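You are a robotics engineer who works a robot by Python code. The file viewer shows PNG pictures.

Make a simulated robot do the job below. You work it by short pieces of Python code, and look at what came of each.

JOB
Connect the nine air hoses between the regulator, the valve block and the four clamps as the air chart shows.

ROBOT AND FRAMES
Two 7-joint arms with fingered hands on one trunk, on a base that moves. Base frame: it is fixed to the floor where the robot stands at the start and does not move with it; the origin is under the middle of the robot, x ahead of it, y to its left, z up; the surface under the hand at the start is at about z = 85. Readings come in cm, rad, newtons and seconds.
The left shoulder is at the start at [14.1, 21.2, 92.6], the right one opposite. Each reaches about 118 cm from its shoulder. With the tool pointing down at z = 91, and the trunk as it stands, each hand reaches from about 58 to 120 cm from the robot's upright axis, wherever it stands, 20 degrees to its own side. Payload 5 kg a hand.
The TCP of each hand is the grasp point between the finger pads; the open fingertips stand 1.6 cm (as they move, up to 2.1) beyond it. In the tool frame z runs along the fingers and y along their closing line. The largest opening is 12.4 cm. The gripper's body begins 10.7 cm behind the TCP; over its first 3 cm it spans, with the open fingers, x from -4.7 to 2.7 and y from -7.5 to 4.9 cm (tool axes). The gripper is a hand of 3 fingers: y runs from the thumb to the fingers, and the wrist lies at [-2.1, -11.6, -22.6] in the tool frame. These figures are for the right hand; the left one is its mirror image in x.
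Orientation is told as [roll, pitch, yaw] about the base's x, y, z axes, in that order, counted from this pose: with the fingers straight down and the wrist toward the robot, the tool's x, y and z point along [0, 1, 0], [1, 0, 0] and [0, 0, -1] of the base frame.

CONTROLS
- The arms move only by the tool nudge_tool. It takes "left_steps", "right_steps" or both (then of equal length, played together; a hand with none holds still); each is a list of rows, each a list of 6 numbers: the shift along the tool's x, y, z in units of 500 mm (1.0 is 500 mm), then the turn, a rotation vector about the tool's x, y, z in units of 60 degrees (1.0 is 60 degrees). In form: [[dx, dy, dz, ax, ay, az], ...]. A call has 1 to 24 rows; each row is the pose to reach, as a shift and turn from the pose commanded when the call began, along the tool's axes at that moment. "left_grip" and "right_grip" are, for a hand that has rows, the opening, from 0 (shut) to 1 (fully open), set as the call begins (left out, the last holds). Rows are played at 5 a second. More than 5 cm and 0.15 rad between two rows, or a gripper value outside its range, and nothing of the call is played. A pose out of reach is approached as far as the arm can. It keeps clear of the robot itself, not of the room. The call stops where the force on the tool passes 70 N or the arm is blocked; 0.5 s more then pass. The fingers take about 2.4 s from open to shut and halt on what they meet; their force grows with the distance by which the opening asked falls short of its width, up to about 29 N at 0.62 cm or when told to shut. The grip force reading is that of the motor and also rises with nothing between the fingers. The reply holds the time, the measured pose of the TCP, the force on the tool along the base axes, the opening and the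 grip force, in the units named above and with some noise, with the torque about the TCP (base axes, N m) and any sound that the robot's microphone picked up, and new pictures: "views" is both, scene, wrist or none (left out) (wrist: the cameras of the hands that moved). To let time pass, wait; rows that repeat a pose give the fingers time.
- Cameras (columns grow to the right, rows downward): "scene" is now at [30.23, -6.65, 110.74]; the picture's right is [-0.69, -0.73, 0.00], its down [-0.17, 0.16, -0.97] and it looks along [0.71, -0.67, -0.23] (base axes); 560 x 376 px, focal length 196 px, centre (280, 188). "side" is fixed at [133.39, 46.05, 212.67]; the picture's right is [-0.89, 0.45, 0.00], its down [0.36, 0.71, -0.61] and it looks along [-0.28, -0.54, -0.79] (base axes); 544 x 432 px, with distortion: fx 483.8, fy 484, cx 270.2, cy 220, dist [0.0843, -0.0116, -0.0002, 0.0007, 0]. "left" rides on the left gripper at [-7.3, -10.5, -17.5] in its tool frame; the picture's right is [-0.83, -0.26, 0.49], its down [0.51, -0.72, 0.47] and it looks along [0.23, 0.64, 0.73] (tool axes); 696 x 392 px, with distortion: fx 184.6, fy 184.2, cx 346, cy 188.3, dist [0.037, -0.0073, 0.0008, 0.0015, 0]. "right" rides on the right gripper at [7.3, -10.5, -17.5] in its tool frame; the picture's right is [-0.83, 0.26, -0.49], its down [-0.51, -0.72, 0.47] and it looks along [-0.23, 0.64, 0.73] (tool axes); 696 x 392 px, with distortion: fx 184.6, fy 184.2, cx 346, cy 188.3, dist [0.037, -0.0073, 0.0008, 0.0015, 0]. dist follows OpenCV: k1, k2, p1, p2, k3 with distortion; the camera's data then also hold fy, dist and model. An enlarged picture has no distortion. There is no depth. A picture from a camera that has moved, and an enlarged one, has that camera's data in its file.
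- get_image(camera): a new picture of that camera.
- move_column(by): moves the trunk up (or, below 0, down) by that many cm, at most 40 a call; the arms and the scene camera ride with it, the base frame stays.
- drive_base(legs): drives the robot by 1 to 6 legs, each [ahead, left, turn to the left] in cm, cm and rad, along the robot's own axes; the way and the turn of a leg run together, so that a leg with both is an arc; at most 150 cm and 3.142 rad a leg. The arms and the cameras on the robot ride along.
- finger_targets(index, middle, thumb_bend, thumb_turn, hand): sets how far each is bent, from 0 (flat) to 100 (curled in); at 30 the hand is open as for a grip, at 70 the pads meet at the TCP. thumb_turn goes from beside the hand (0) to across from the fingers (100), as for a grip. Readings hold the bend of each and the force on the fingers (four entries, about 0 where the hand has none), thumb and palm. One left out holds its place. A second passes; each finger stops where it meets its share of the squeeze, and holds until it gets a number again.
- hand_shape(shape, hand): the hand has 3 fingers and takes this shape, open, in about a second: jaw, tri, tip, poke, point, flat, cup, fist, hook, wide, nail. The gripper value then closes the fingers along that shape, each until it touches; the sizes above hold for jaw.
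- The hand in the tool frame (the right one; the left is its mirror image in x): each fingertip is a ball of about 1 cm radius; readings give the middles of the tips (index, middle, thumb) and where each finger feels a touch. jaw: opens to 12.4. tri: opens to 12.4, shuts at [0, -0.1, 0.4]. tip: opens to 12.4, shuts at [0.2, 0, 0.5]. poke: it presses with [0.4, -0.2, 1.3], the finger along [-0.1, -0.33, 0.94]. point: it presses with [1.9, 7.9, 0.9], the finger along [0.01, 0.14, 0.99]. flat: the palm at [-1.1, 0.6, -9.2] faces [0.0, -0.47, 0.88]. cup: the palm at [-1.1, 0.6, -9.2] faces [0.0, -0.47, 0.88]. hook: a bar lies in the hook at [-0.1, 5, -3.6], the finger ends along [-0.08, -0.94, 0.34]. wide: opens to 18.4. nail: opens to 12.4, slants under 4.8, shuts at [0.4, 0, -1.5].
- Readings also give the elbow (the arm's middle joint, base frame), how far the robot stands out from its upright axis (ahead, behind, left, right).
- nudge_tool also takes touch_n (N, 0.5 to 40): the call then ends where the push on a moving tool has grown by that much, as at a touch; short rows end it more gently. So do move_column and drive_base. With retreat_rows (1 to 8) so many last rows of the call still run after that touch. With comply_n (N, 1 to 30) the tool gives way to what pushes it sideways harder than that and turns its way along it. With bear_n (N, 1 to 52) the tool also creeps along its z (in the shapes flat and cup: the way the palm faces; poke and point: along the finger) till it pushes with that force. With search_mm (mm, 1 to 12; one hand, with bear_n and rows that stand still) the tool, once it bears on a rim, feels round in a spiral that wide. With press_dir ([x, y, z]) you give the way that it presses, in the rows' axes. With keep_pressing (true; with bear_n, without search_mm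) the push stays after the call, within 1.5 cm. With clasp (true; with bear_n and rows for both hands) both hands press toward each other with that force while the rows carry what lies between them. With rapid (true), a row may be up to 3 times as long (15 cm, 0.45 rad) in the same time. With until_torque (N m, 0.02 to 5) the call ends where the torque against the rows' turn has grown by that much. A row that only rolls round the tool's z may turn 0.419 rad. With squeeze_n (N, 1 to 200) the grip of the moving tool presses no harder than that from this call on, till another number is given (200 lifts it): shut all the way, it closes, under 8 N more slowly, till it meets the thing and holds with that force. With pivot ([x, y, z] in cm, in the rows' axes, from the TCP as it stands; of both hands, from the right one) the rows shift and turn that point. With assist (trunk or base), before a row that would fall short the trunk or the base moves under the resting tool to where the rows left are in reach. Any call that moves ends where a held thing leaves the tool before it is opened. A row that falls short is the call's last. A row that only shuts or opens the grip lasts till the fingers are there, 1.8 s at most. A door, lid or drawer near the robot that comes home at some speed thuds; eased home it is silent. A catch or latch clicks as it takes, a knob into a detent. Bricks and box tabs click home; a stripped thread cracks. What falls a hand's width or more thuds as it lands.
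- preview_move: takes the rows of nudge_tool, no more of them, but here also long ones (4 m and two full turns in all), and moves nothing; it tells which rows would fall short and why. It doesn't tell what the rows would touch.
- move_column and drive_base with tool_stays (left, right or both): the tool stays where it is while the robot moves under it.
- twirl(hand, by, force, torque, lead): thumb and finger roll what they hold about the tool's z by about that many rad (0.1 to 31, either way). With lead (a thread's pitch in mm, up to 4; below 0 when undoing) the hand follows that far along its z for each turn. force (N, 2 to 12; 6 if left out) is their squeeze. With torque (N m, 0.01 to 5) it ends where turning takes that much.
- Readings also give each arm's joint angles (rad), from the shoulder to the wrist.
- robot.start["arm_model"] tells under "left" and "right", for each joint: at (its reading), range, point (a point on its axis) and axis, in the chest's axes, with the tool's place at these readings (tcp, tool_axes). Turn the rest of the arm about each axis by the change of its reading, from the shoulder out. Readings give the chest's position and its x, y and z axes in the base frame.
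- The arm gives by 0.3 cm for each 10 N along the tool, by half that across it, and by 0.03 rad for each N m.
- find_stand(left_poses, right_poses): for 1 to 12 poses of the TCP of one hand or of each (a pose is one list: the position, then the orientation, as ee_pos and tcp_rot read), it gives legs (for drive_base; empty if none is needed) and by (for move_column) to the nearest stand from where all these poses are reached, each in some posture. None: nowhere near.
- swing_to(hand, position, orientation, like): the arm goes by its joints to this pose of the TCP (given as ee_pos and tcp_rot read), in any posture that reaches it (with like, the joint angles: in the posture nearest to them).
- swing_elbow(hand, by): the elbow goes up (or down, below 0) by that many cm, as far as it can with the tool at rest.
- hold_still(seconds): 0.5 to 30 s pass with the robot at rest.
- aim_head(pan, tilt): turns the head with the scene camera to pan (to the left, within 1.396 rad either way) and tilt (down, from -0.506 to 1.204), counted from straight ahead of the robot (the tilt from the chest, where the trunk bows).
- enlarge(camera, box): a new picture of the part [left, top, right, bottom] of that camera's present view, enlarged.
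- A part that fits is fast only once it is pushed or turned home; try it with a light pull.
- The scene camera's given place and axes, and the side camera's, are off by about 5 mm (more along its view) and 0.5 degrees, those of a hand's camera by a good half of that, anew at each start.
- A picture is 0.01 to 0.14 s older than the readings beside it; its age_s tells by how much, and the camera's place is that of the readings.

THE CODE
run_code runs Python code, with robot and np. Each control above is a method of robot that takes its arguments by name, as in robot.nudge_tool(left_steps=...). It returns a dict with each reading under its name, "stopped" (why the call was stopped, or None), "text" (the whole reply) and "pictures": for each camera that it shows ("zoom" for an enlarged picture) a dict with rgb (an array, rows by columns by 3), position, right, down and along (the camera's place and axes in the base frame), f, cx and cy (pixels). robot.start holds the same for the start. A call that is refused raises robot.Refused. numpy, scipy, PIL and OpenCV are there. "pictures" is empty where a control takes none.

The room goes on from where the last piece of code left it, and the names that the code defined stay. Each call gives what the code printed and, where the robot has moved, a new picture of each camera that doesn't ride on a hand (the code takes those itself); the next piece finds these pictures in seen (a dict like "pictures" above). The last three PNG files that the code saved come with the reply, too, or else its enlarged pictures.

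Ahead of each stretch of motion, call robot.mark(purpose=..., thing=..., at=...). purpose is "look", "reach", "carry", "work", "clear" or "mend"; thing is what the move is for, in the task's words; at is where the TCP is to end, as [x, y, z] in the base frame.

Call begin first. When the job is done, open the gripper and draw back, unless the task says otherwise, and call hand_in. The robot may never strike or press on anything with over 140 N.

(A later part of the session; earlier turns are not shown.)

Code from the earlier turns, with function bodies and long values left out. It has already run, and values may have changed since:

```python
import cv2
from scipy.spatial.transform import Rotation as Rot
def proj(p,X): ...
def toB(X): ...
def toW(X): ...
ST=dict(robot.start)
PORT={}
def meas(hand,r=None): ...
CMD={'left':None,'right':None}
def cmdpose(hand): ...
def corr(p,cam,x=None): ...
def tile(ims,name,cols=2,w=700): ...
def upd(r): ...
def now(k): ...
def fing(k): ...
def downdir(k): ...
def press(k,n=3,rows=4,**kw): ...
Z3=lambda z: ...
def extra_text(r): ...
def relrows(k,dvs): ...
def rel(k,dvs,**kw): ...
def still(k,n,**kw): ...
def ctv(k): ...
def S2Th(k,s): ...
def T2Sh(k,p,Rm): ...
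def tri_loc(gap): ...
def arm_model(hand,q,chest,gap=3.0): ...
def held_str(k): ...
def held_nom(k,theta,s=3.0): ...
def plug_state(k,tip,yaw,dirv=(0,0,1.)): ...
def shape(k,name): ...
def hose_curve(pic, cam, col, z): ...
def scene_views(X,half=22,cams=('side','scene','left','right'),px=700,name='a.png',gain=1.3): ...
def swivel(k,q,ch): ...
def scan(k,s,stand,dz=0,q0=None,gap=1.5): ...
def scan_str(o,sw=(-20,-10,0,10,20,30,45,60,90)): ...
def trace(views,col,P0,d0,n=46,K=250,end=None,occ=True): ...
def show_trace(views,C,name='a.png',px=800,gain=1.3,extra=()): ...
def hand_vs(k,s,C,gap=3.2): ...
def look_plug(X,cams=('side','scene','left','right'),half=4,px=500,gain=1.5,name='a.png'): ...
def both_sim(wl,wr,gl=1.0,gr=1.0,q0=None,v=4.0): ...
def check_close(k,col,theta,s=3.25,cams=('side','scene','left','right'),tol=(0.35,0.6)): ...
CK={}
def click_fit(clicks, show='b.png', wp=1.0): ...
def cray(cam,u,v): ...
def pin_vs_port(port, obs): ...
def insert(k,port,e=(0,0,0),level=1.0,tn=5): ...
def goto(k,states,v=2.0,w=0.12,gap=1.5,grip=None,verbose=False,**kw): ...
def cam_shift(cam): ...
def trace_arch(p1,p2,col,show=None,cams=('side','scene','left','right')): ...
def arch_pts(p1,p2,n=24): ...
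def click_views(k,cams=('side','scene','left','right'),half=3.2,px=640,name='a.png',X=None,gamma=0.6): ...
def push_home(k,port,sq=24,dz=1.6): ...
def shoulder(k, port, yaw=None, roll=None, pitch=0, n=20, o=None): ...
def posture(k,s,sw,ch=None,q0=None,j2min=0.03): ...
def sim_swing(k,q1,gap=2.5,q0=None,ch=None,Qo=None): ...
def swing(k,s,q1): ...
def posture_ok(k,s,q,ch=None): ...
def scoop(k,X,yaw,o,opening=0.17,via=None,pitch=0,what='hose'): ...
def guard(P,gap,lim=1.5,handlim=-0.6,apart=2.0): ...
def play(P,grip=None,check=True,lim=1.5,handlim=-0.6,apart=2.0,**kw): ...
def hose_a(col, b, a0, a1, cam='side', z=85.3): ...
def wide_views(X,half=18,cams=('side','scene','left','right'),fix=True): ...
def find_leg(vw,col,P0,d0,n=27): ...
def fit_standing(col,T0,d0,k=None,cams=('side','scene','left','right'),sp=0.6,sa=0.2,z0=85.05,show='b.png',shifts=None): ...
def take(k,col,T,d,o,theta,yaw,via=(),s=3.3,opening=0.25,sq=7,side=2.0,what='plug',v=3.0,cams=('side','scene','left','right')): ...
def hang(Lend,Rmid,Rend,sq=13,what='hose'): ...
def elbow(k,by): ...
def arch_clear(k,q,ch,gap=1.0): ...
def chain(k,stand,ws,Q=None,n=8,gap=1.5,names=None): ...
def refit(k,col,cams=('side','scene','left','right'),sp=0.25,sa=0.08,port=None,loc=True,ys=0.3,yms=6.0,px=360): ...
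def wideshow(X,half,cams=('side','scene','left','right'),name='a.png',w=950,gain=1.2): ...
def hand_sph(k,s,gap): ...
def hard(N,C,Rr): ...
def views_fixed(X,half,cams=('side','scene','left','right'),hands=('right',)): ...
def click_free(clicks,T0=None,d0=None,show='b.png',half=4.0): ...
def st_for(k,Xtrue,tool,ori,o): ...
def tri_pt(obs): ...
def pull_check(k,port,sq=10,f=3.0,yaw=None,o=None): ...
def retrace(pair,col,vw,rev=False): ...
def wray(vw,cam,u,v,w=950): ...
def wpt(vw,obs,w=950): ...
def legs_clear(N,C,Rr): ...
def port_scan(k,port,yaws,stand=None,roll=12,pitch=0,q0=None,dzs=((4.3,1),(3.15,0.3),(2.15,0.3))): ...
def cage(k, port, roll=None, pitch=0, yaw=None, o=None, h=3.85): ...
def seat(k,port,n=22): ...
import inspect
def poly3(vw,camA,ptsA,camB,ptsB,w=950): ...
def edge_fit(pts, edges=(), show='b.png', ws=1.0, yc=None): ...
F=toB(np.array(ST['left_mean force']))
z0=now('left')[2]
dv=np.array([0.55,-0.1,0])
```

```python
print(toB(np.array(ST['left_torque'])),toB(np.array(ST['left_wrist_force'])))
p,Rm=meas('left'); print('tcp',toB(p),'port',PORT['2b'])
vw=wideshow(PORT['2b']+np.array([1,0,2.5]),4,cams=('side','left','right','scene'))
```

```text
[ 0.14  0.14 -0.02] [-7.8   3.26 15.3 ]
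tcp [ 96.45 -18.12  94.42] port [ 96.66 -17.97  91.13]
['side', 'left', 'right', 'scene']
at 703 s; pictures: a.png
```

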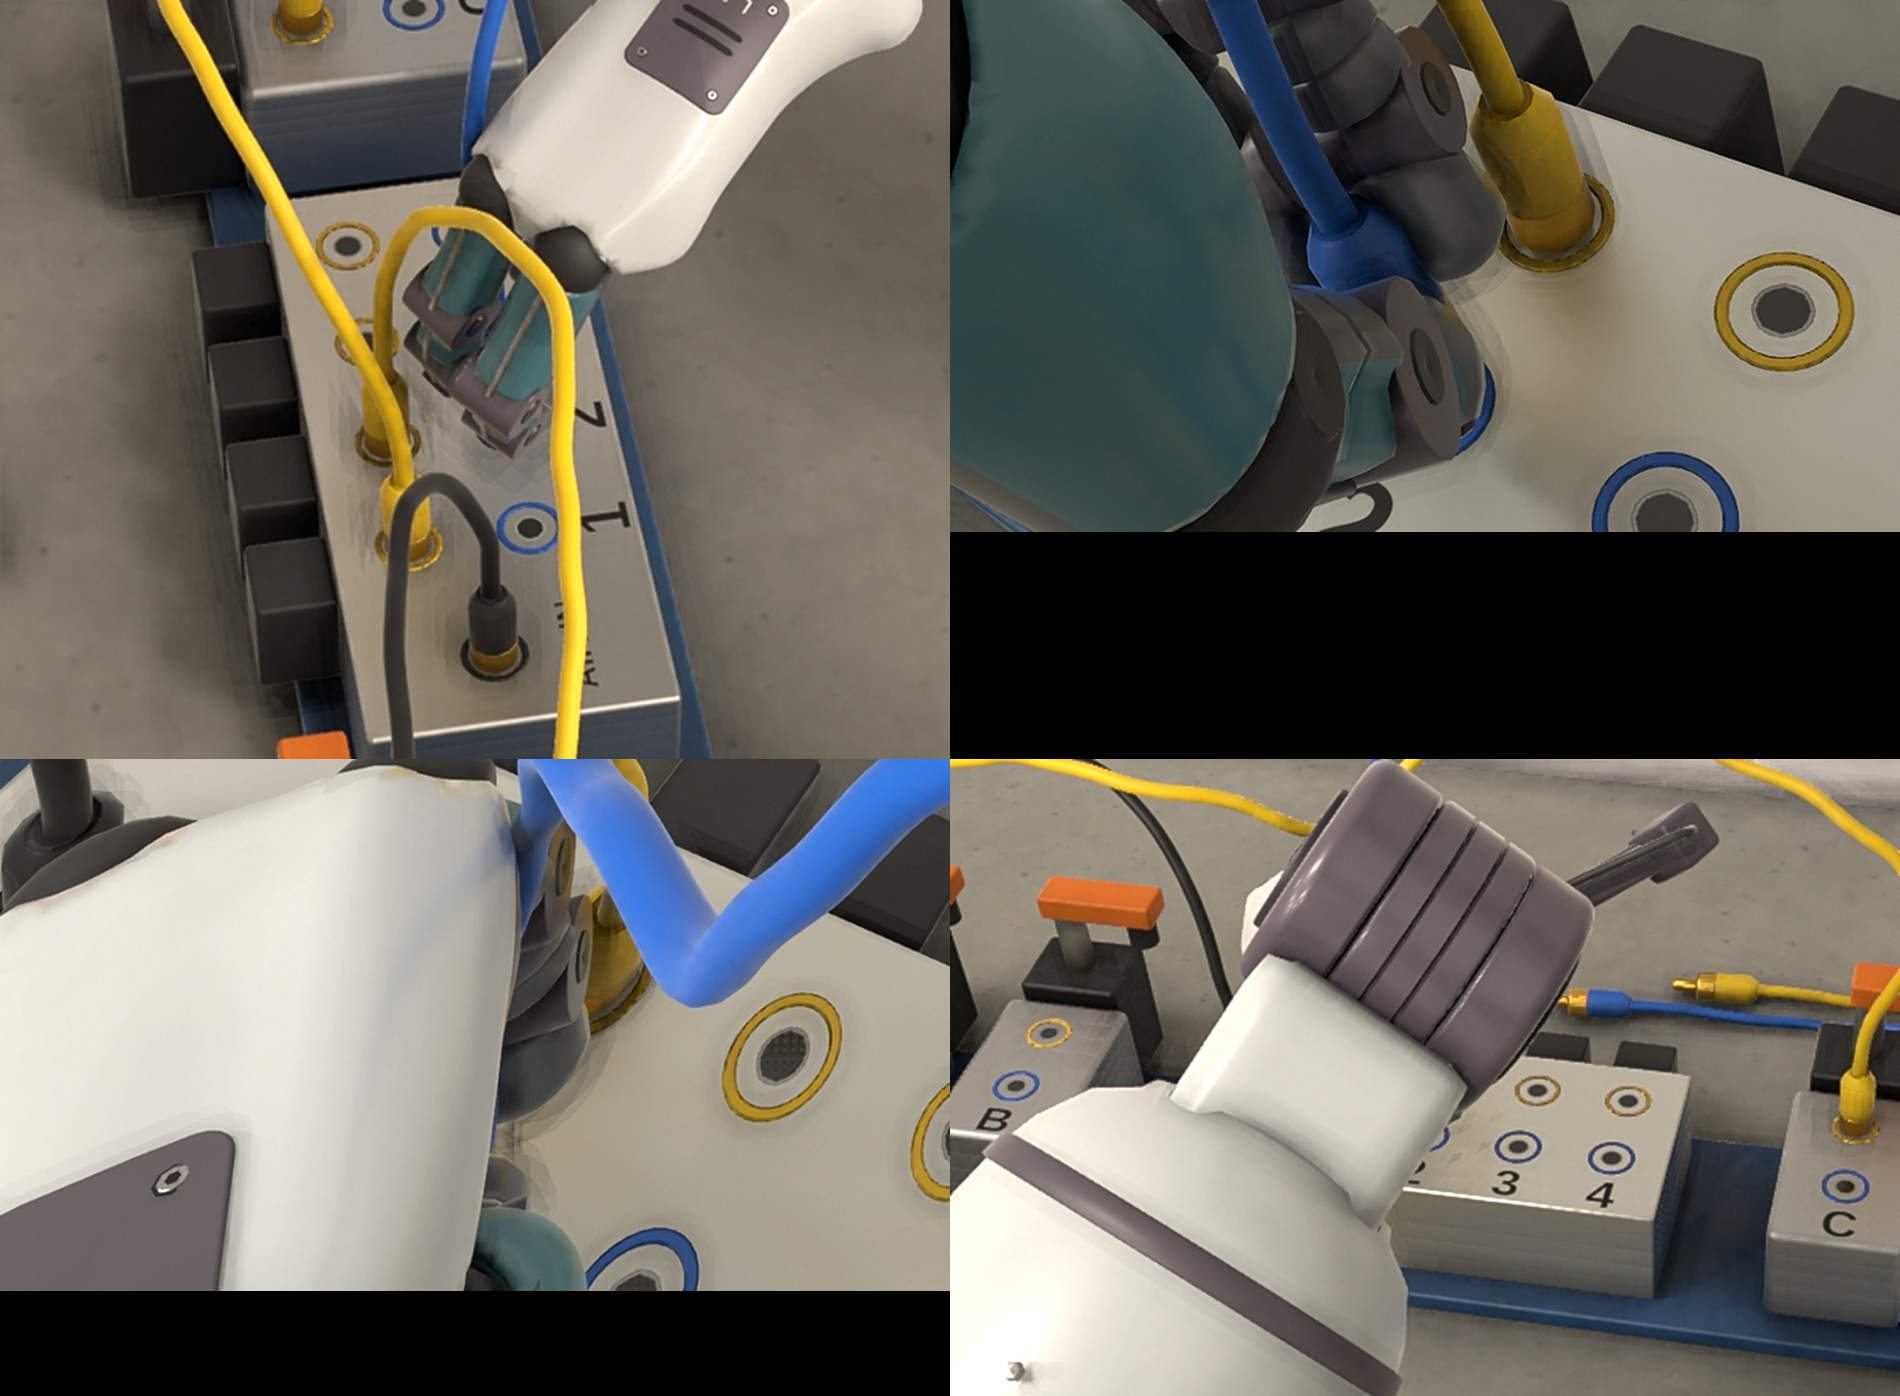

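```python
def relpose(k,dv,drot,us,**kw):
    # shift dv (board) and turn drot (board rotation vector, degrees) about the pinch, from the commanded pose
    p0,R0=cmdpose(k); c=p0+R0@ctv(k); rows=[]
    for u in us:
        dR=Rot.from_rotvec(toW(np.radians(np.array(drot,float)))*u).as_matrix(); R1=dR@R0; p1=c+toW(np.array(dv,float))*u-R1@ctv(k)
        rows.append(list(R0.T@(p1-p0)/50)+list(Rot.from_matrix(R0.T@R1).as_rotvec()/np.radians(60)))
    r=upd(robot.nudge_tool(**{k+'_steps':[[float(x) for x in q] for q in rows]},**kw)); CMD[k]=None; t=extra_text(r)
    if t: print('  >',t)
    return r
def rep(k,z0=None):
    fing(k); print('   sank %.2f'%((z0 or 0)-now(k)[2]),'F',toB(np.array(ST.get(k+'_mean force',ST[k+'_wrist_force']))),'M',toB(np.array(ST[k+'_torque'])),ST[k+'_finger forces'],ST[k+'_fingertips'])
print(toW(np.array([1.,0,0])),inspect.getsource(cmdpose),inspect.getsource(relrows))
z0=now('left')[2]
r=relpose('left',[-0.4,0.15,0],[4.0,5.5,0],(0.4,0.8,1,1,1),bear_n=17,press_dir=downdir('left')); rep('left',z0)
click_views('left',cams=('side','scene','left'),half=2.6,X=PORT['2b']+Z3(1.6))
```

```text
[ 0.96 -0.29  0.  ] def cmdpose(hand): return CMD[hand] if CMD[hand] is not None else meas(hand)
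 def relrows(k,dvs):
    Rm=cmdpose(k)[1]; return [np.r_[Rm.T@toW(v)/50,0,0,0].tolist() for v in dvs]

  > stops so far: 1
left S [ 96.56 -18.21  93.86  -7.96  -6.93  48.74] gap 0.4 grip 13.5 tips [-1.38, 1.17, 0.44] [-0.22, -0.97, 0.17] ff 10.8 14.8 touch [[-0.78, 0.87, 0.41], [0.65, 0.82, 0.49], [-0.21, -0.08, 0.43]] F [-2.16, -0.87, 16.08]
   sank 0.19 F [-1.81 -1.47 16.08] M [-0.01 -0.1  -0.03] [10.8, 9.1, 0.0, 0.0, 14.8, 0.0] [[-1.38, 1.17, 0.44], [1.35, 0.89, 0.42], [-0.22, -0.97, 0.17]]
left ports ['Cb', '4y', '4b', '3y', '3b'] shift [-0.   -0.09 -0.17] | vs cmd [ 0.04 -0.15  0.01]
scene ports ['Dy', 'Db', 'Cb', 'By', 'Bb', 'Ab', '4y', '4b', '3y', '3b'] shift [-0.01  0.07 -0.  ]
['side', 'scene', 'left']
at 705 s; pictures: scene, side, a.png
```

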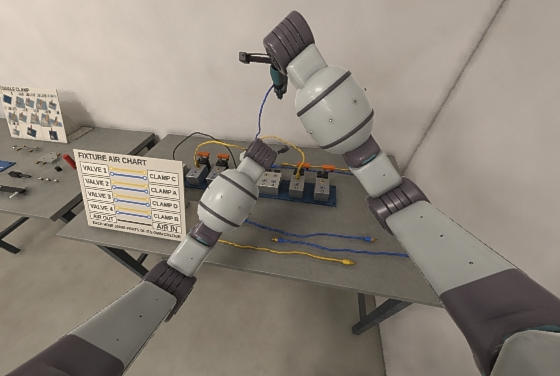

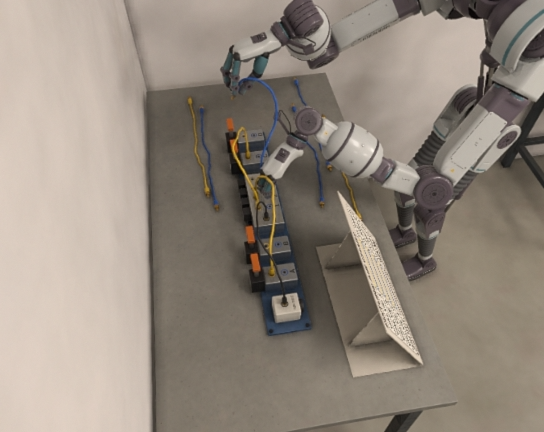

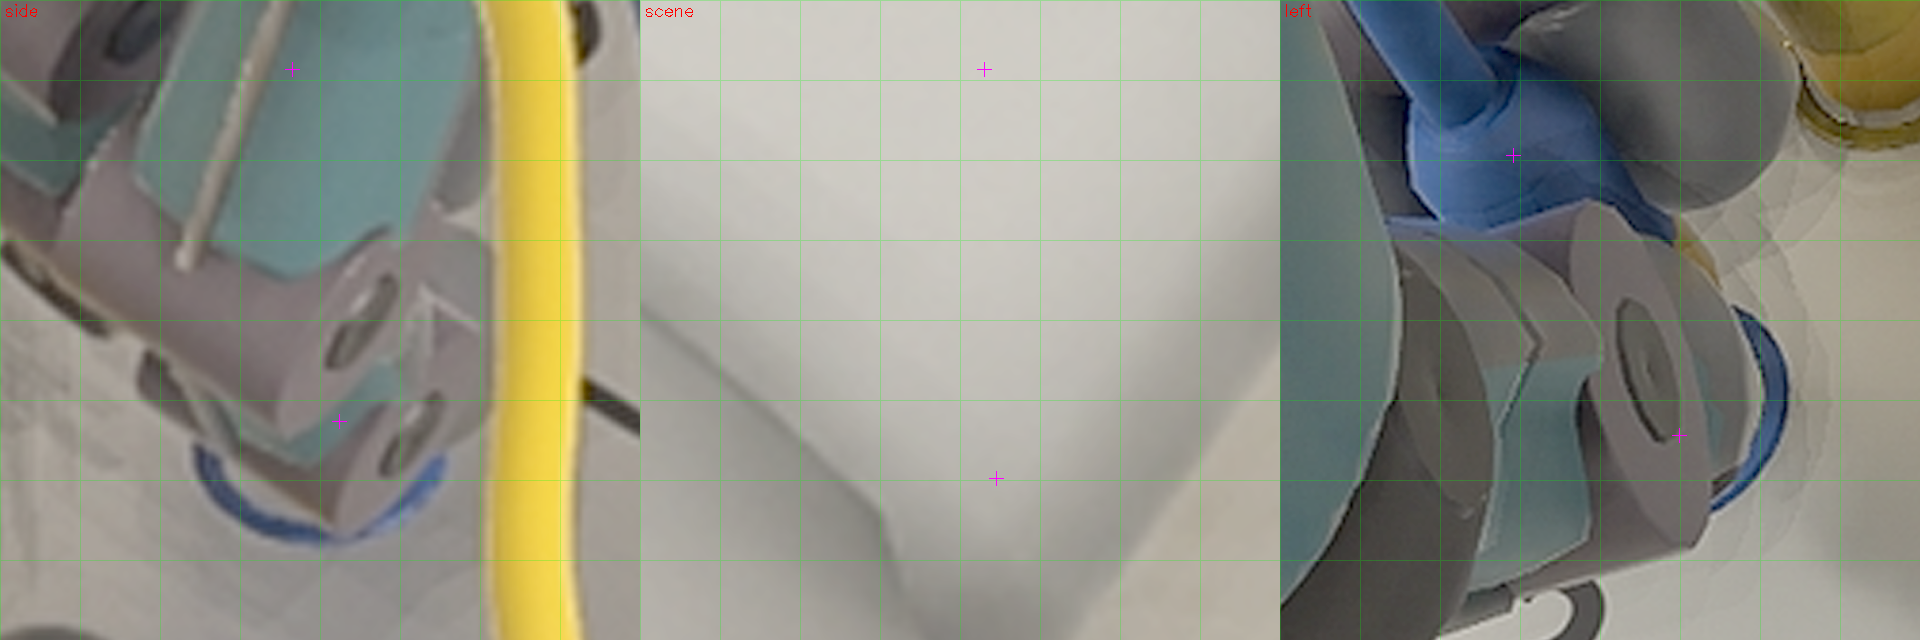

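```python
z0=now('left')[2]
r=relpose('left',[0.0,0.05,0],[0,0,0],(1,1,1,1),bear_n=23,press_dir=downdir('left')); rep('left',z0)
click_views('left',cams=('side','left'),half=2.6,X=PORT['2b']+Z3(1.6))
```

```text
> stops so far: 1
left S [ 96.54 -18.04  93.56  -8.08  -6.93  48.63] gap 0.4 grip 13.2 tips [-1.38, 1.17, 0.44] [-0.1, -0.81, 0.27] ff 11.2 15.0 touch [[-0.84, 0.92, 0.33], [0.53, 0.78, 0.14], [-0.15, -0.02, 0.42]] F [-2.52, -1.73, 18.35]
   sank 0.30 F [-1.9  -2.39 18.35] M [-0.08 -0.12 -0.02] [11.2, 8.5, 0.0, 0.1, 15.0, 0.0] [[-1.38, 1.17, 0.44], [1.22, 0.56, 0.2], [-0.1, -0.81, 0.27]]
left ports ['Cb', '4y', '4b', '3y', '3b'] shift [ 0.09 -0.1  -0.14] | vs cmd [ 0.02 -0.26 -0.07]
['side', 'left']
at 706 s; pictures: scene, side, a.png
```

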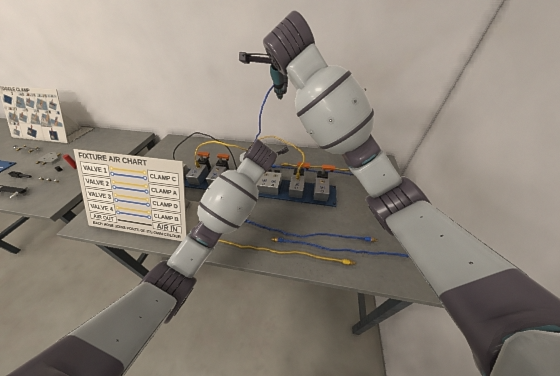

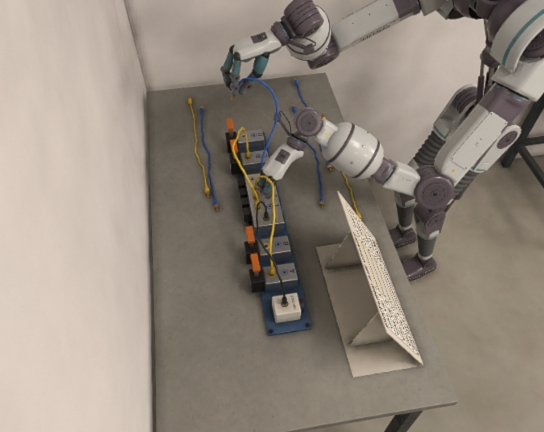

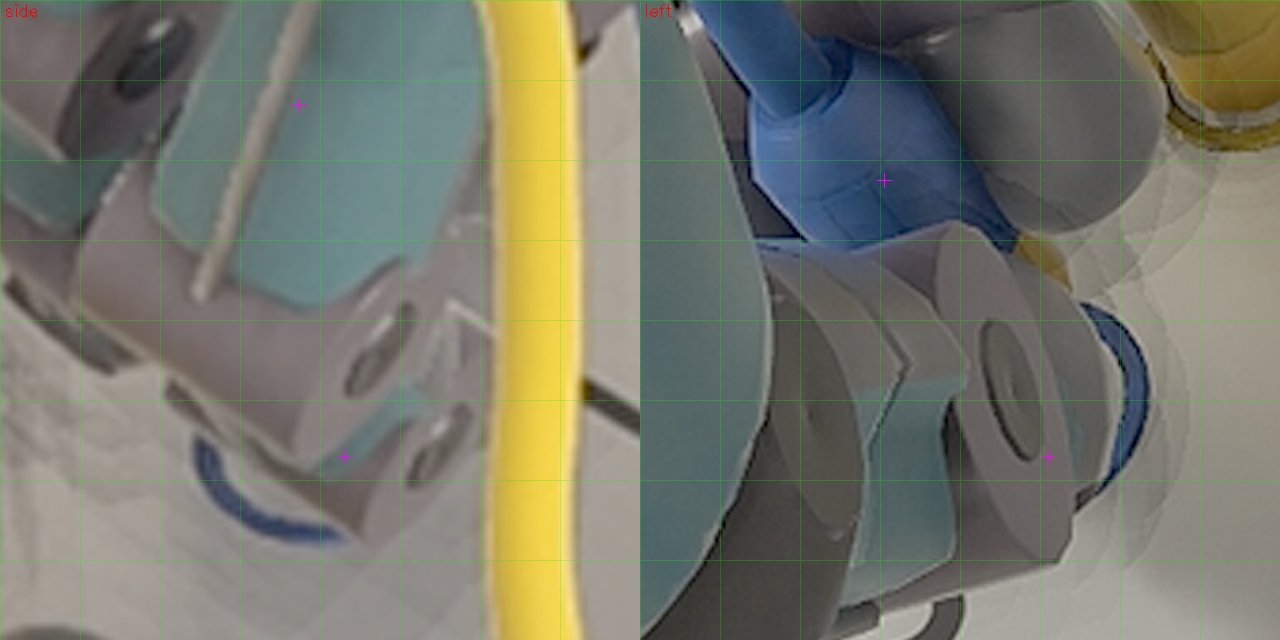

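```python
T,d=edge_fit([('left',4.5,160,73)],[('left',0.76,380,237,2.05),('left',0.76,428,282,None),('left',0.76,112,178,None),('left',0.76,165,240,None),('left',0.76,300,105,None)],yc=0.5,show=None)
print(T-PORT['2b'])
z,uv,sc,px=CK['left']; c=corr(z,'left')
im=cv2.warpAffine(np.asarray(z['rgb']),np.array([[sc,0,px/2-(uv[0]-0.5)*sc-0.5],[0,sc,px/2-(uv[1]-0.5)*sc-0.5]]),(px,px),flags=cv2.INTER_CUBIC); im=np.clip((im/255.)**0.5*255,0,255).astype(np.uint8)
ph=np.linspace(0,2*np.pi,40); ims=[]
for TT,dd in ((T,d),(PORT['2b']+Z3(-0.5),np.array([0,0,1.])),(PORT['2b'],np.array([0,0,1.]))):
    o=im.copy(); e1=np.cross(dd,[0,1,0]); e1/=np.linalg.norm(e1); e2=np.cross(dd,e1)
    for s_,r_ in ((4.5,0.42),(3.85,0.76),(2.05,0.76),(1.3,0.76),(0.3,0.33)):
        q=(proj(c,toW(TT+s_*dd+r_*(np.cos(ph)[:,None]*e1+np.sin(ph)[:,None]*e2)))-uv)*sc+px/2; cv2.polylines(o,[q.astype(np.int32)],True,(255,0,255),1)
    q=(proj(c,toW(PORT['2b']+1.0*np.stack([np.cos(ph),np.sin(ph),0*ph],1)))-uv)*sc+px/2; cv2.polylines(o,[q.astype(np.int32)],True,(255,0,0),1); ims.append(o)
tile(ims,'a.png',cols=3,w=640)
```

```text
left tip [ 96.4  -18.58  91.27] dir [0.15 0.23 0.96] elev 74.2 az 55.7 | in hand: theta 84.1 yawmis 22.7 pinch at 2.23 offset [0.03 0.27 0.11] | sd [0.09 0.17 0.1 ] chi 16.3
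[-0.26 -0.61  0.13]
at 706 s; pictures: a.png
```

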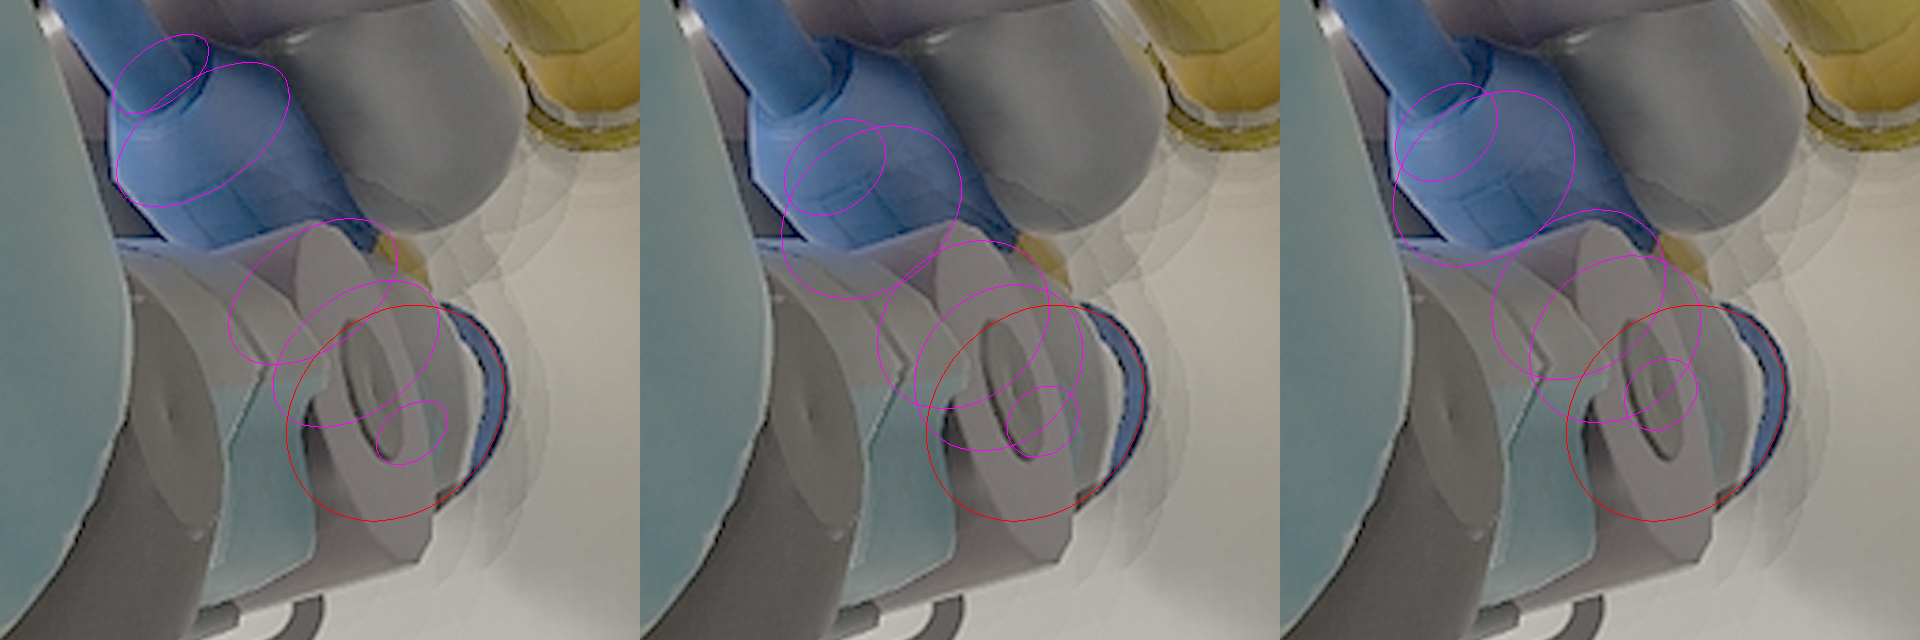

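```python
r=rel('left',[Z3(0.3),Z3(0.55)],left_grip=0.05); rep('left')
ok=cage('left','2b',roll=-5,pitch=-3,yaw=48,o=np.array([0.08,-0.03,-0.1])); print(ok); rep('left')
click_views('left',cams=('side','scene','left','right'),half=2.8,X=PORT['2b']+Z3(2.0))
```

```text
> stops so far: 1
left S [ 96.42 -17.94  93.15  -7.56  -6.42  48.63] gap 0.44 grip 0.1 tips [-1.24, 1.49, 0.64] [0.07, -1.48, 0.34] ff 6.5 0.0 touch [[-0.85, 1.31, 0.3], [0.62, 0.87, 0.43], None] F [-3.2, 0.4, 1.1]
   sank -93.15 F [-3.18 -0.56  1.1 ] M [ 0.   -0.01 -0.03] [6.5, 8.5, 0.0, 0.0, 0.0, 0.0] [[-1.24, 1.49, 0.64], [1.28, 0.77, 0.34], [0.07, -1.48, 0.34]]
left S [ 96.92 -17.91  94.8   -4.64  -2.81  48.34] gap 0.95 grip 0.1 tips [-1.22, 1.39, 0.46] [0.04, -1.59, 0.4] ff 0.1 0.2 touch None F [-0.4, -0.1, -0.8]
  > stops so far: 1
left S [ 96.91 -17.95  94.8   -4.7   -2.86  48.29] gap 0.34 grip 9.9 tips [-1.32, 0.81, 0.51] [0.03, -1.5, 0.37] ff 2.0 4.8 touch [[-0.51, 0.39, 0.49], [0.75, 0.77, 0.76], [-0.02, -0.58, 0.33]] F [-0.13, 0.2, 0.25]
[2.0, 3.2, 0.0, 0.0, 4.8, 0.0] [[-1.32, 0.81, 0.51], [1.22, 1.22, 0.56], [0.03, -1.5, 0.37]] true z 3.56
True
left S [ 96.91 -17.95  94.8   -4.7   -2.86  48.29] gap 0.34 grip 9.9 tips [-1.32, 0.81, 0.51] [0.03, -1.5, 0.37] ff 2.0 4.8 touch [[-0.51, 0.39, 0.49], [0.75, 0.77, 0.76], [-0.02, -0.58, 0.33]] F [-0.13, 0.2, 0.25]
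   sank -94.80 F [-0.18  0.15  0.25] M [-0.02 -0.02 -0.03] [2.0, 3.2, 0.0, 0.0, 4.8, 0.0] [[-1.32, 0.81, 0.51], [1.22, 1.22, 0.56], [0.03, -1.5, 0.37]]
left ports ['Cb', '4y', '4b', '3y', '3b'] shift [ 0.02 -0.06 -0.03] | vs cmd [ 0.27 -0.15 -0.36]
right ports [] shift [0. 0. 0.] | vs cmd [-0.16 -0.16 -0.29]
scene ports ['Dy', 'Db', 'Cb', 'Ab', '4y', '4b', '3y', '3b'] shift [-0.    0.06  0.  ]
['side', 'scene', 'left', 'right']
at 709 s; pictures: scene, side, a.png
```

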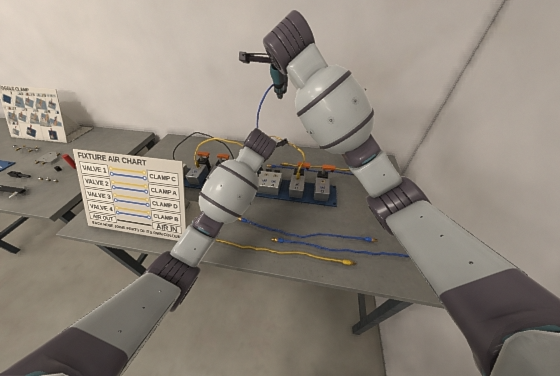

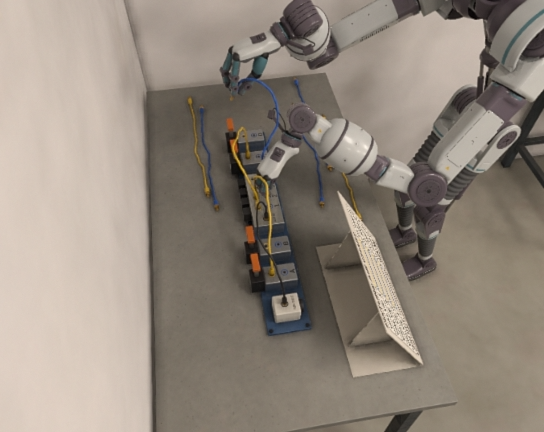

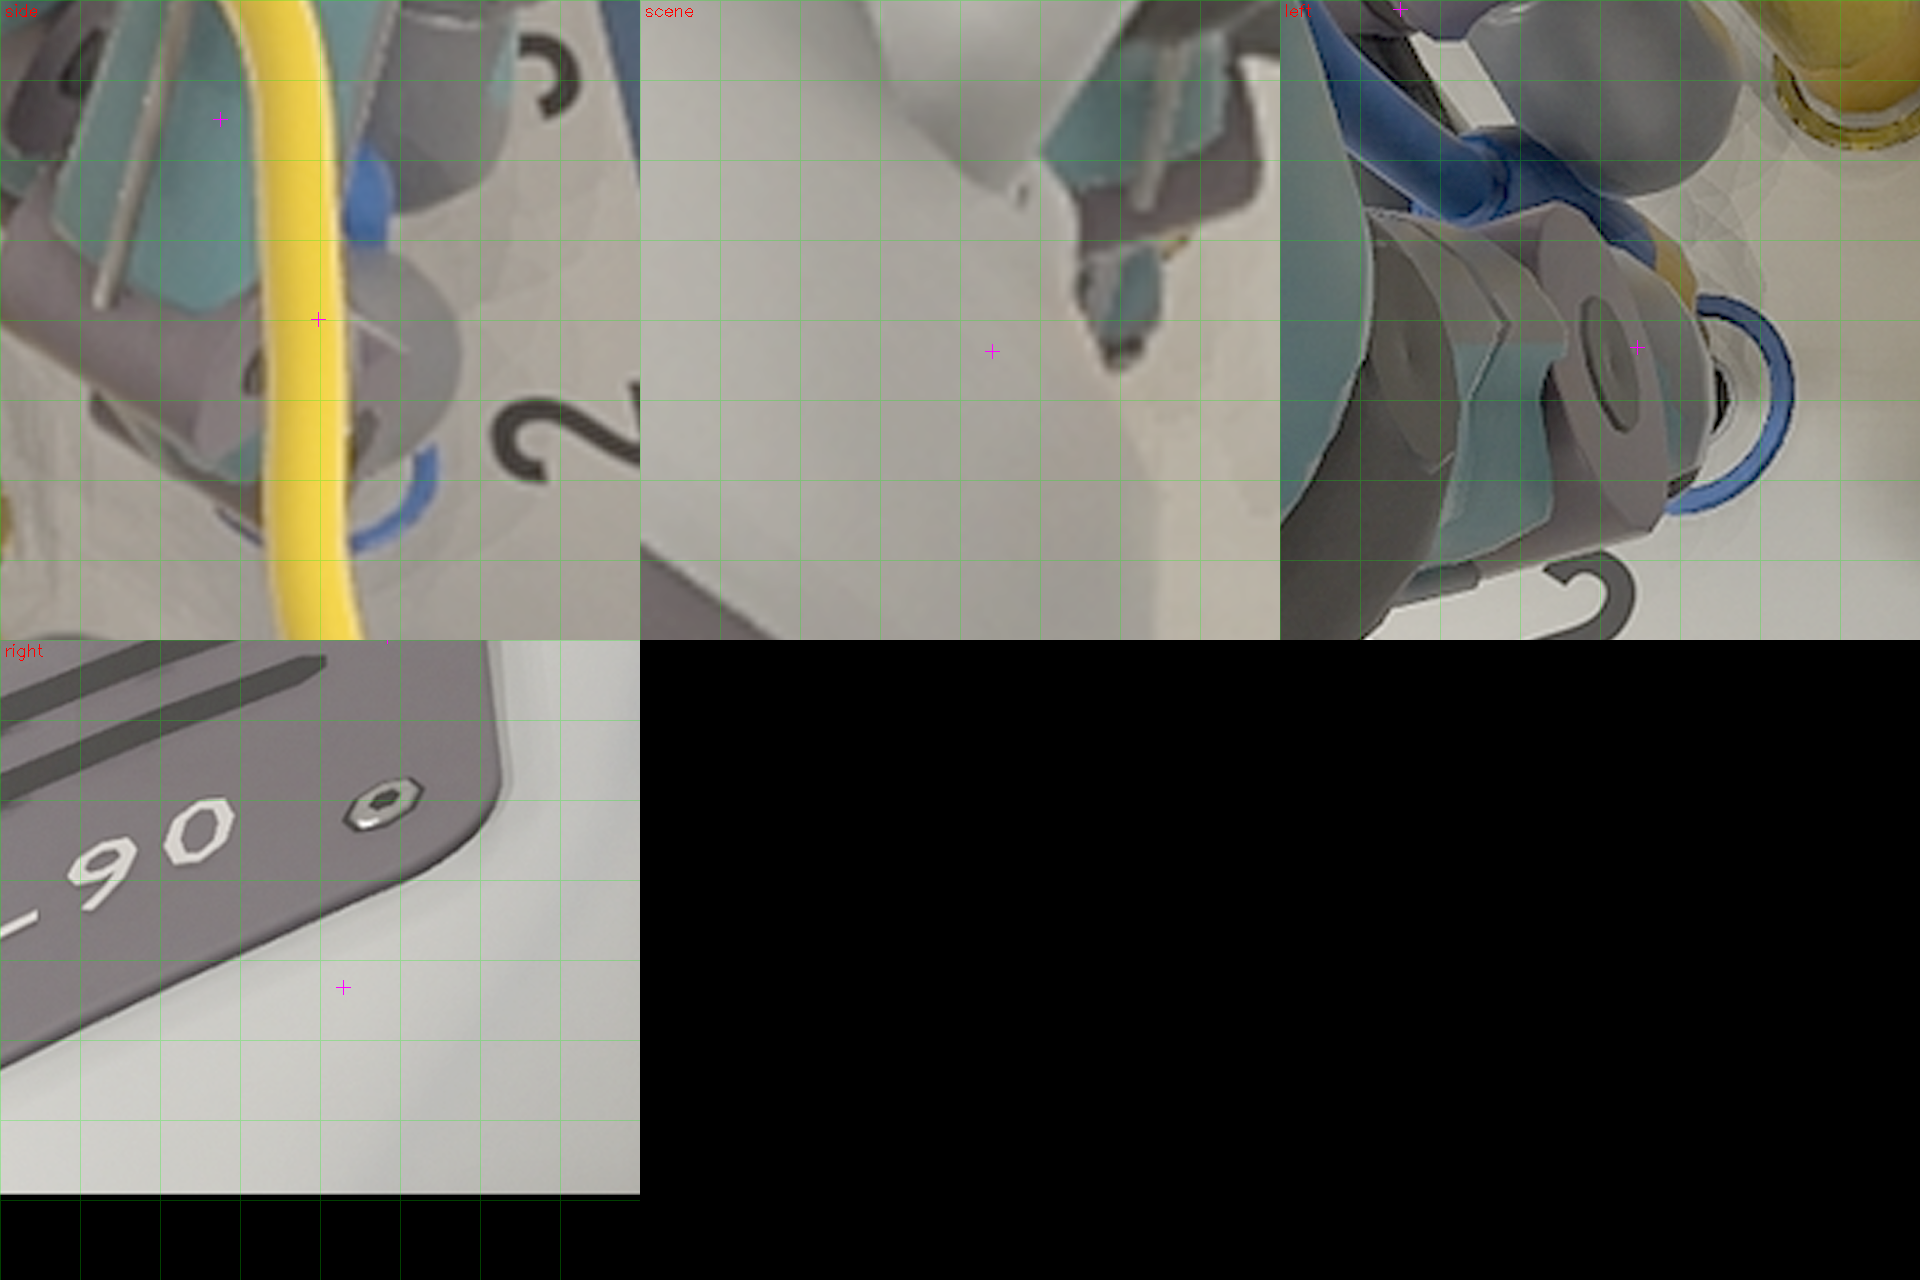

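```python
def overlay(cam,cands,port,gam=0.5):
    z,uv,sc,px=CK[cam]; c=corr(z,cam)
    im=cv2.warpAffine(np.asarray(z['rgb']),np.array([[sc,0,px/2-(uv[0]-0.5)*sc-0.5],[0,sc,px/2-(uv[1]-0.5)*sc-0.5]]),(px,px),flags=cv2.INTER_CUBIC); im=np.clip((im/255.)**gam*255,0,255).astype(np.uint8)
    ph=np.linspace(0,2*np.pi,40); ims=[]
    for TT,dd in cands:
        o=im.copy(); dd=np.array(dd,float)/np.linalg.norm(dd); e1=np.cross(dd,[0,1,0]); e1/=np.linalg.norm(e1); e2=np.cross(dd,e1)
        for s_,r_ in ((4.5,0.42),(3.85,0.76),(2.05,0.76),(1.3,0.76),(0.3,0.33)):
            q=(proj(c,toW(TT+s_*dd+r_*(np.cos(ph)[:,None]*e1+np.sin(ph)[:,None]*e2)))-uv)*sc+px/2; cv2.polylines(o,[q.astype(np.int32)],True,(255,0,255),1)
        for r_ in (1.0,0.4):
            q=(proj(c,toW(PORT[port]+r_*np.stack([np.cos(ph),np.sin(ph),0*ph],1)))-uv)*sc+px/2; cv2.polylines(o,[q.astype(np.int32)],True,(255,0,0),1)
        ims.append(o)
    return ims
T,d=edge_fit([('left',4.5,190,180)],[('left',0.76,375,238,2.05),('left',0.76,416,290,None),('side',0.76,392,185,None)],show=None,ws=0.5); print(T-PORT['2b'])
U=np.array([0,0,1.])
tile(overlay('left',[(T,d),(PORT['2b']+Z3(-0.5),U),(PORT['2b'],U)],'2b')+overlay('side',[(T,d),(PORT['2b']+Z3(-0.5),U),(PORT['2b'],U)],'2b',0.8),'a.png',cols=3,w=640)
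```

```text
left tip [ 96.66 -17.98  91.47] dir [ 0.02 -0.02  1.  ] elev 88.0 az -44.8 | in hand: theta 83.3 yawmis 2.9 pinch at 3.27 offset [ 0.1  -0.16 -0.02] | sd [0.07 0.19 0.22] chi 2.9
[-0.   -0.01  0.33]
at 709 s; pictures: a.png
```

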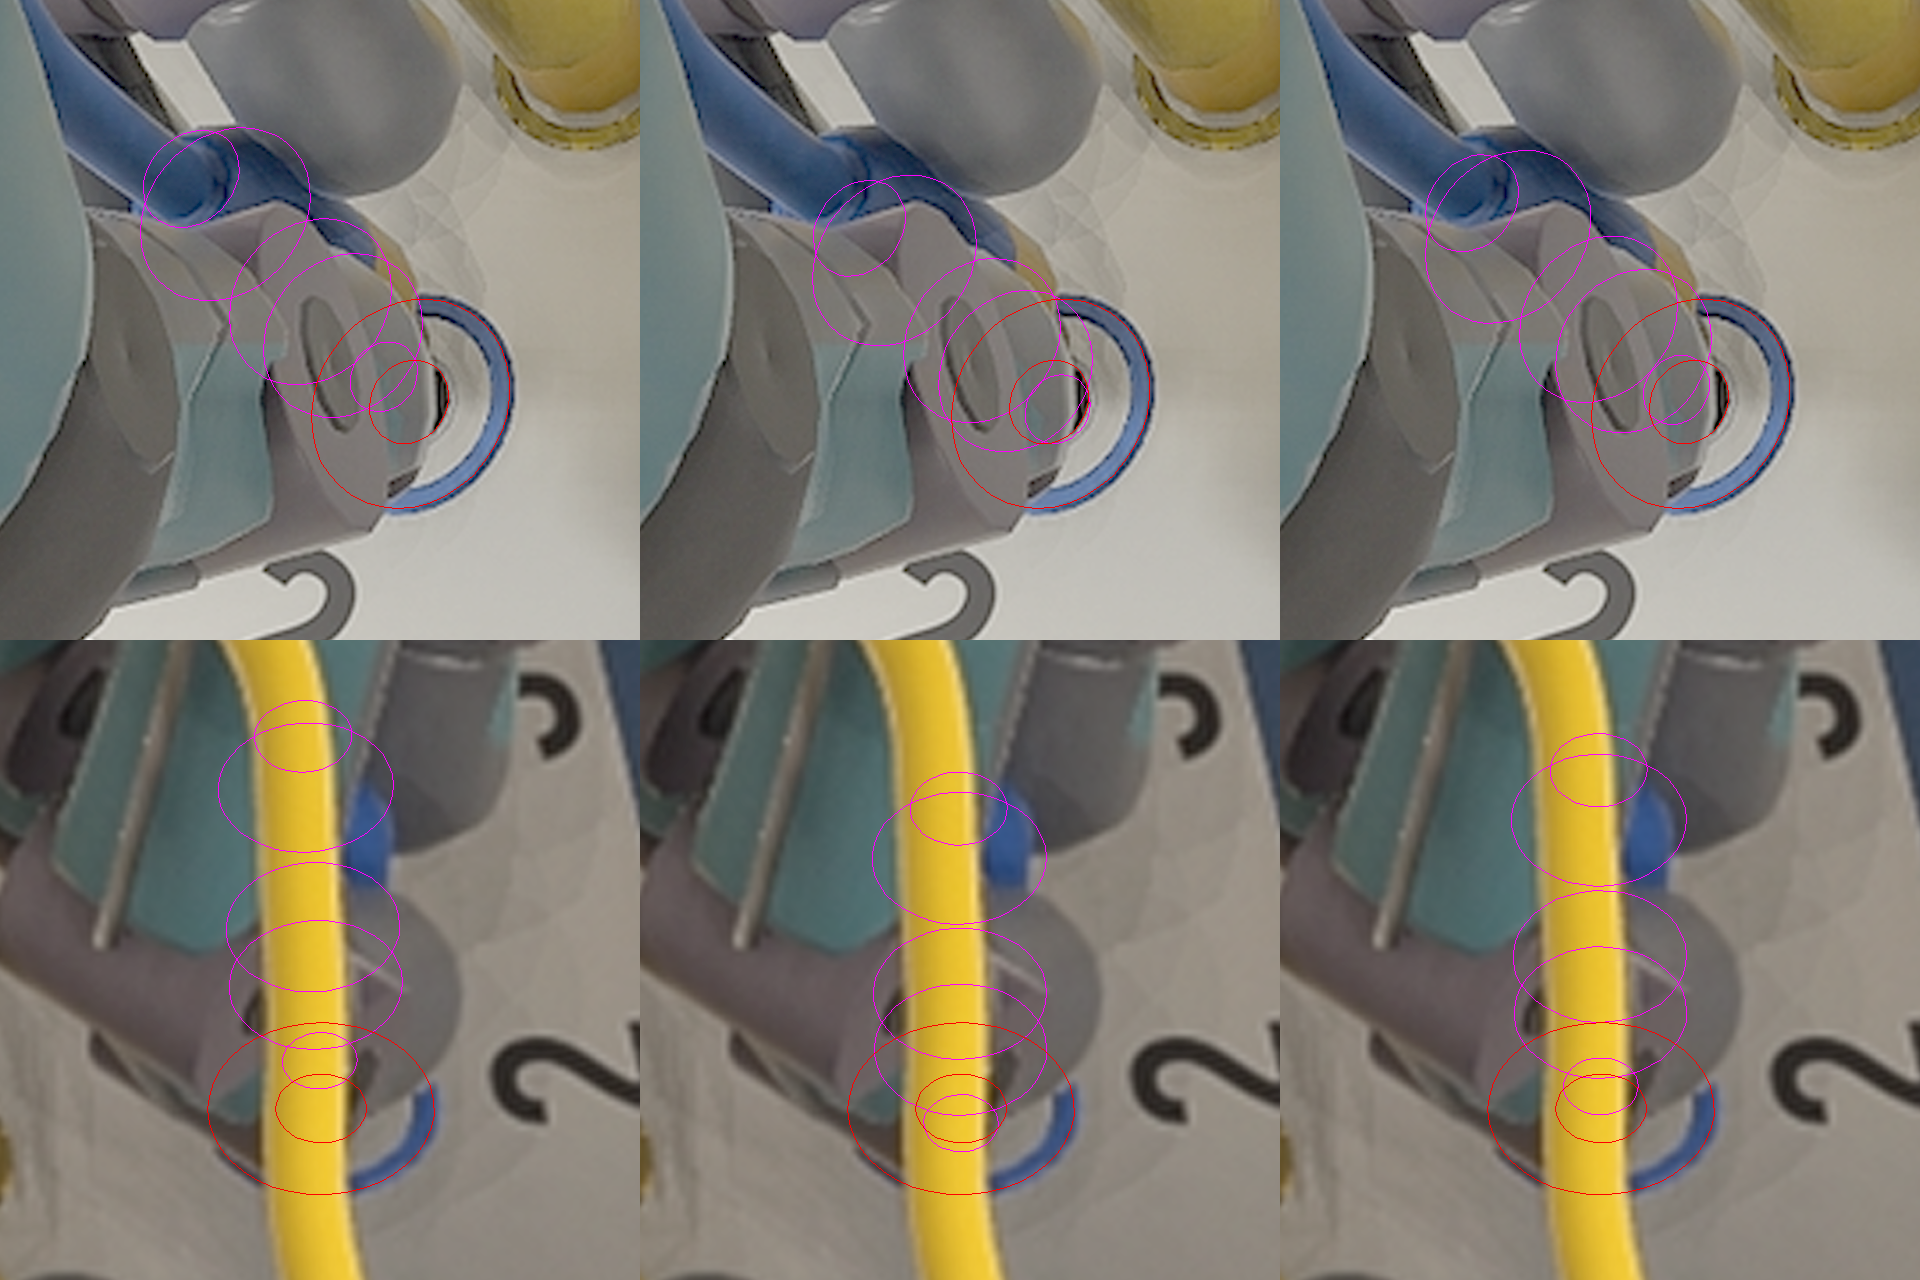

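```python
robot.mark(purpose='mend',thing='plug into port 2b',at=toW(PORT['2b']+Z3(3.2)).tolist())
r=still('left',1,left_grip=0.0,squeeze_n=10); rep('left'); z0=now('left')[2]; s0=now('left')
dv=np.array([-0.1,-0.37,0])
r=rel('left',[Z3(0.5),Z3(0.7)+0.5*dv,Z3(0.7)+dv,Z3(0.6)+dv]); rep('left',z0)
click_views('left',cams=('side','scene','left'),half=2.8,X=PORT['2b']+Z3(2.0))
```

```text
> stops so far: 1
left S [ 96.9  -17.95  94.81  -4.7   -2.86  48.29] gap 0.18 grip 7.7 tips [-1.19, 0.89, 0.56] [-0.11, -1.28, 0.42] ff 4.0 9.1 touch [[-0.52, 0.52, 0.51], [0.67, 0.67, 0.65], [0.0, -0.49, 0.33]] F [-0.14, -0.09, 0.23]
   sank -94.81 F [-0.11 -0.13  0.23] M [-0.05 -0.04  0.03] [4.0, 7.0, 0.1, 0.0, 9.1, 0.0] [[-1.19, 0.89, 0.56], [1.22, 1.21, 0.56], [-0.11, -1.28, 0.42]]
  > stops so far: 1
left S [ 96.82 -18.27  95.55  -4.7   -2.86  48.29] gap 0.28 grip 6.8 tips [-1.19, 0.89, 0.56] [-0.03, -1.4, 0.33] ff 3.7 7.9 touch [[-0.59, 0.54, 0.52], [0.73, 0.72, 0.61], [0.0, -0.52, 0.3]] F [0.5, 0.9, 0.0]
   sank -0.74 F [0.21 1.01 0.  ] M [ 0.01 -0.03  0.06] [3.7, 5.9, 0.0, 0.0, 7.9, 0.0] [[-1.19, 0.89, 0.56], [1.24, 1.14, 0.47], [-0.03, -1.4, 0.33]]
left ports ['Cb', '4y', '4b', '3y', '3b'] shift [-0.03 -0.09 -0.11] | vs cmd [ 0.04 -0.13 -0.14]
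scene ports ['Dy', 'Db', 'Cb', 'Ab', '4y', '4b', '3y', '3b'] shift [-0.01  0.06  0.01]
['side', 'scene', 'left']
at 711 s; pictures: scene, side, a.png
```

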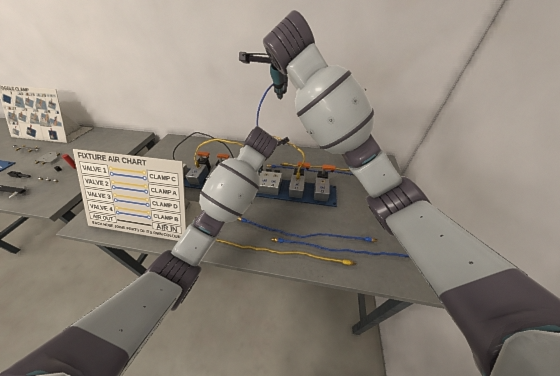

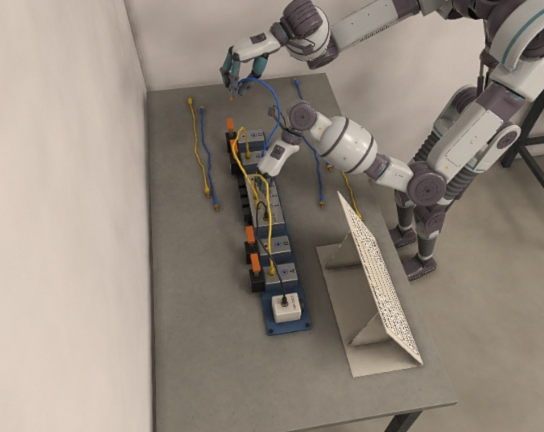

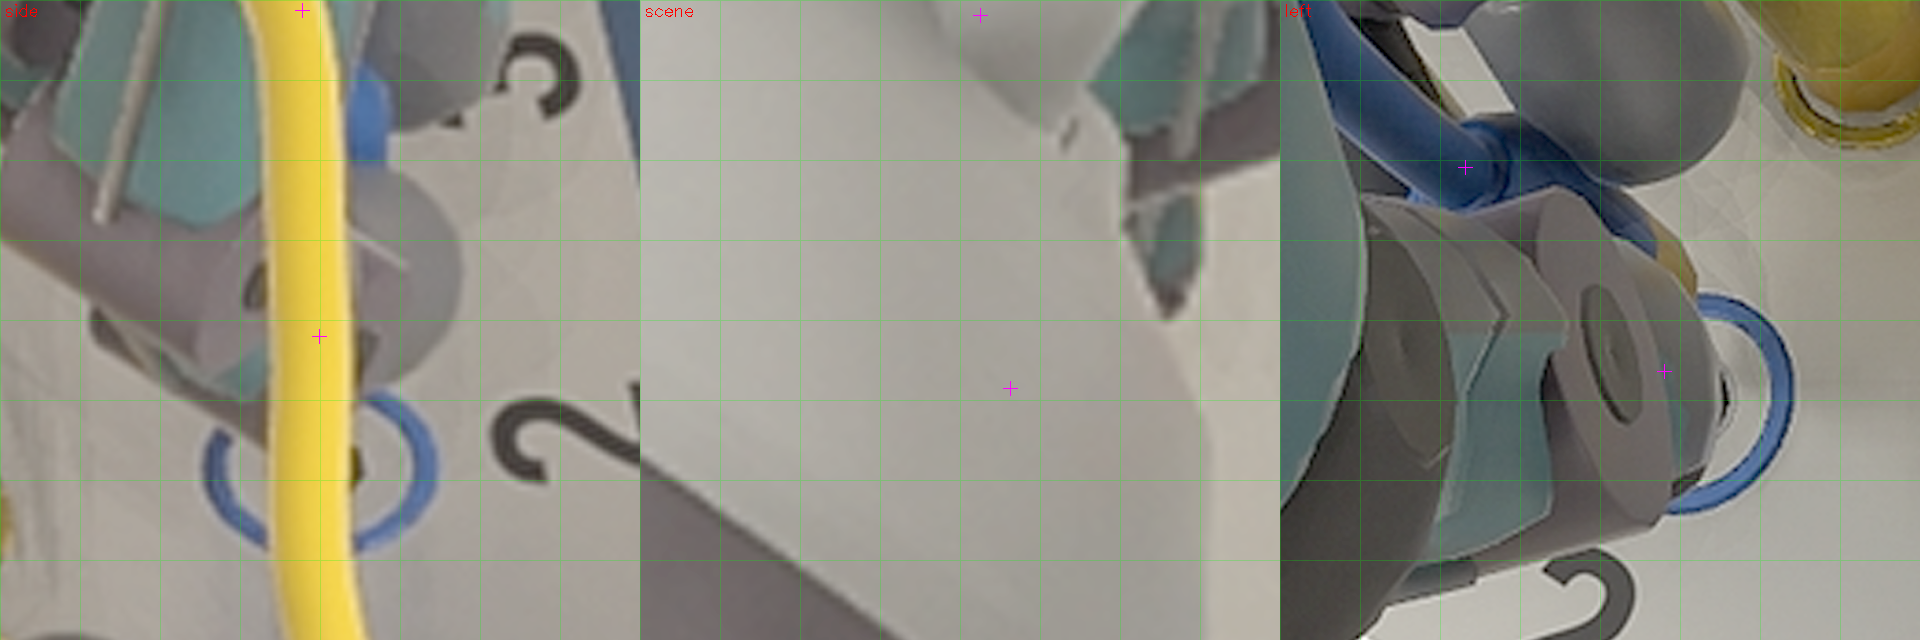

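```python
r=rel('left',[Z3(-x) for x in (0.35,0.6,0.85,1.1,1.35,1.6,1.85)],touch_n=3.5); rep('left',z0)
click_views('left',cams=('side','left'),half=2.8,X=PORT['2b']+Z3(2.0))
tile(overlay('left',[(PORT['2b']+Z3(-0.5),U),(PORT['2b'],U)],'2b')+overlay('side',[(PORT['2b']+Z3(-0.5),U)],'2b',0.8),'a.png',cols=3,w=640)
```

```text
> stops so far: 1 | stopped in row 5 (left hand): the force on the tool changed by as much as was asked; the commanded pose now lies on the row's line, as far along as the tool got
left S [ 96.74 -18.24  94.74  -4.7   -2.86  48.17] gap 0.28 grip 8.6 tips [-1.19, 0.89, 0.56] [-0.03, -1.4, 0.33] ff 4.7 9.4 touch [[-0.61, 0.4, 0.53], [0.7, 0.67, 0.67], [-0.01, -0.49, 0.31]] F [-1.4, 0.0, 0.5]
   sank 0.07 F [-1.34 -0.41  0.5 ] M [ 0.01  0.01 -0.03] [4.7, 8.2, 0.0, 0.0, 9.4, 0.0] [[-1.19, 0.89, 0.56], [1.24, 1.14, 0.47], [-0.03, -1.4, 0.33]]
left ports ['Cb', '4y', '4b', '3y', '3b'] shift [ 0.08  0.01 -0.12] | vs cmd [ 0.01 -0.18  0.02]
['side', 'left']
at 712 s; pictures: scene, side, a.png
```

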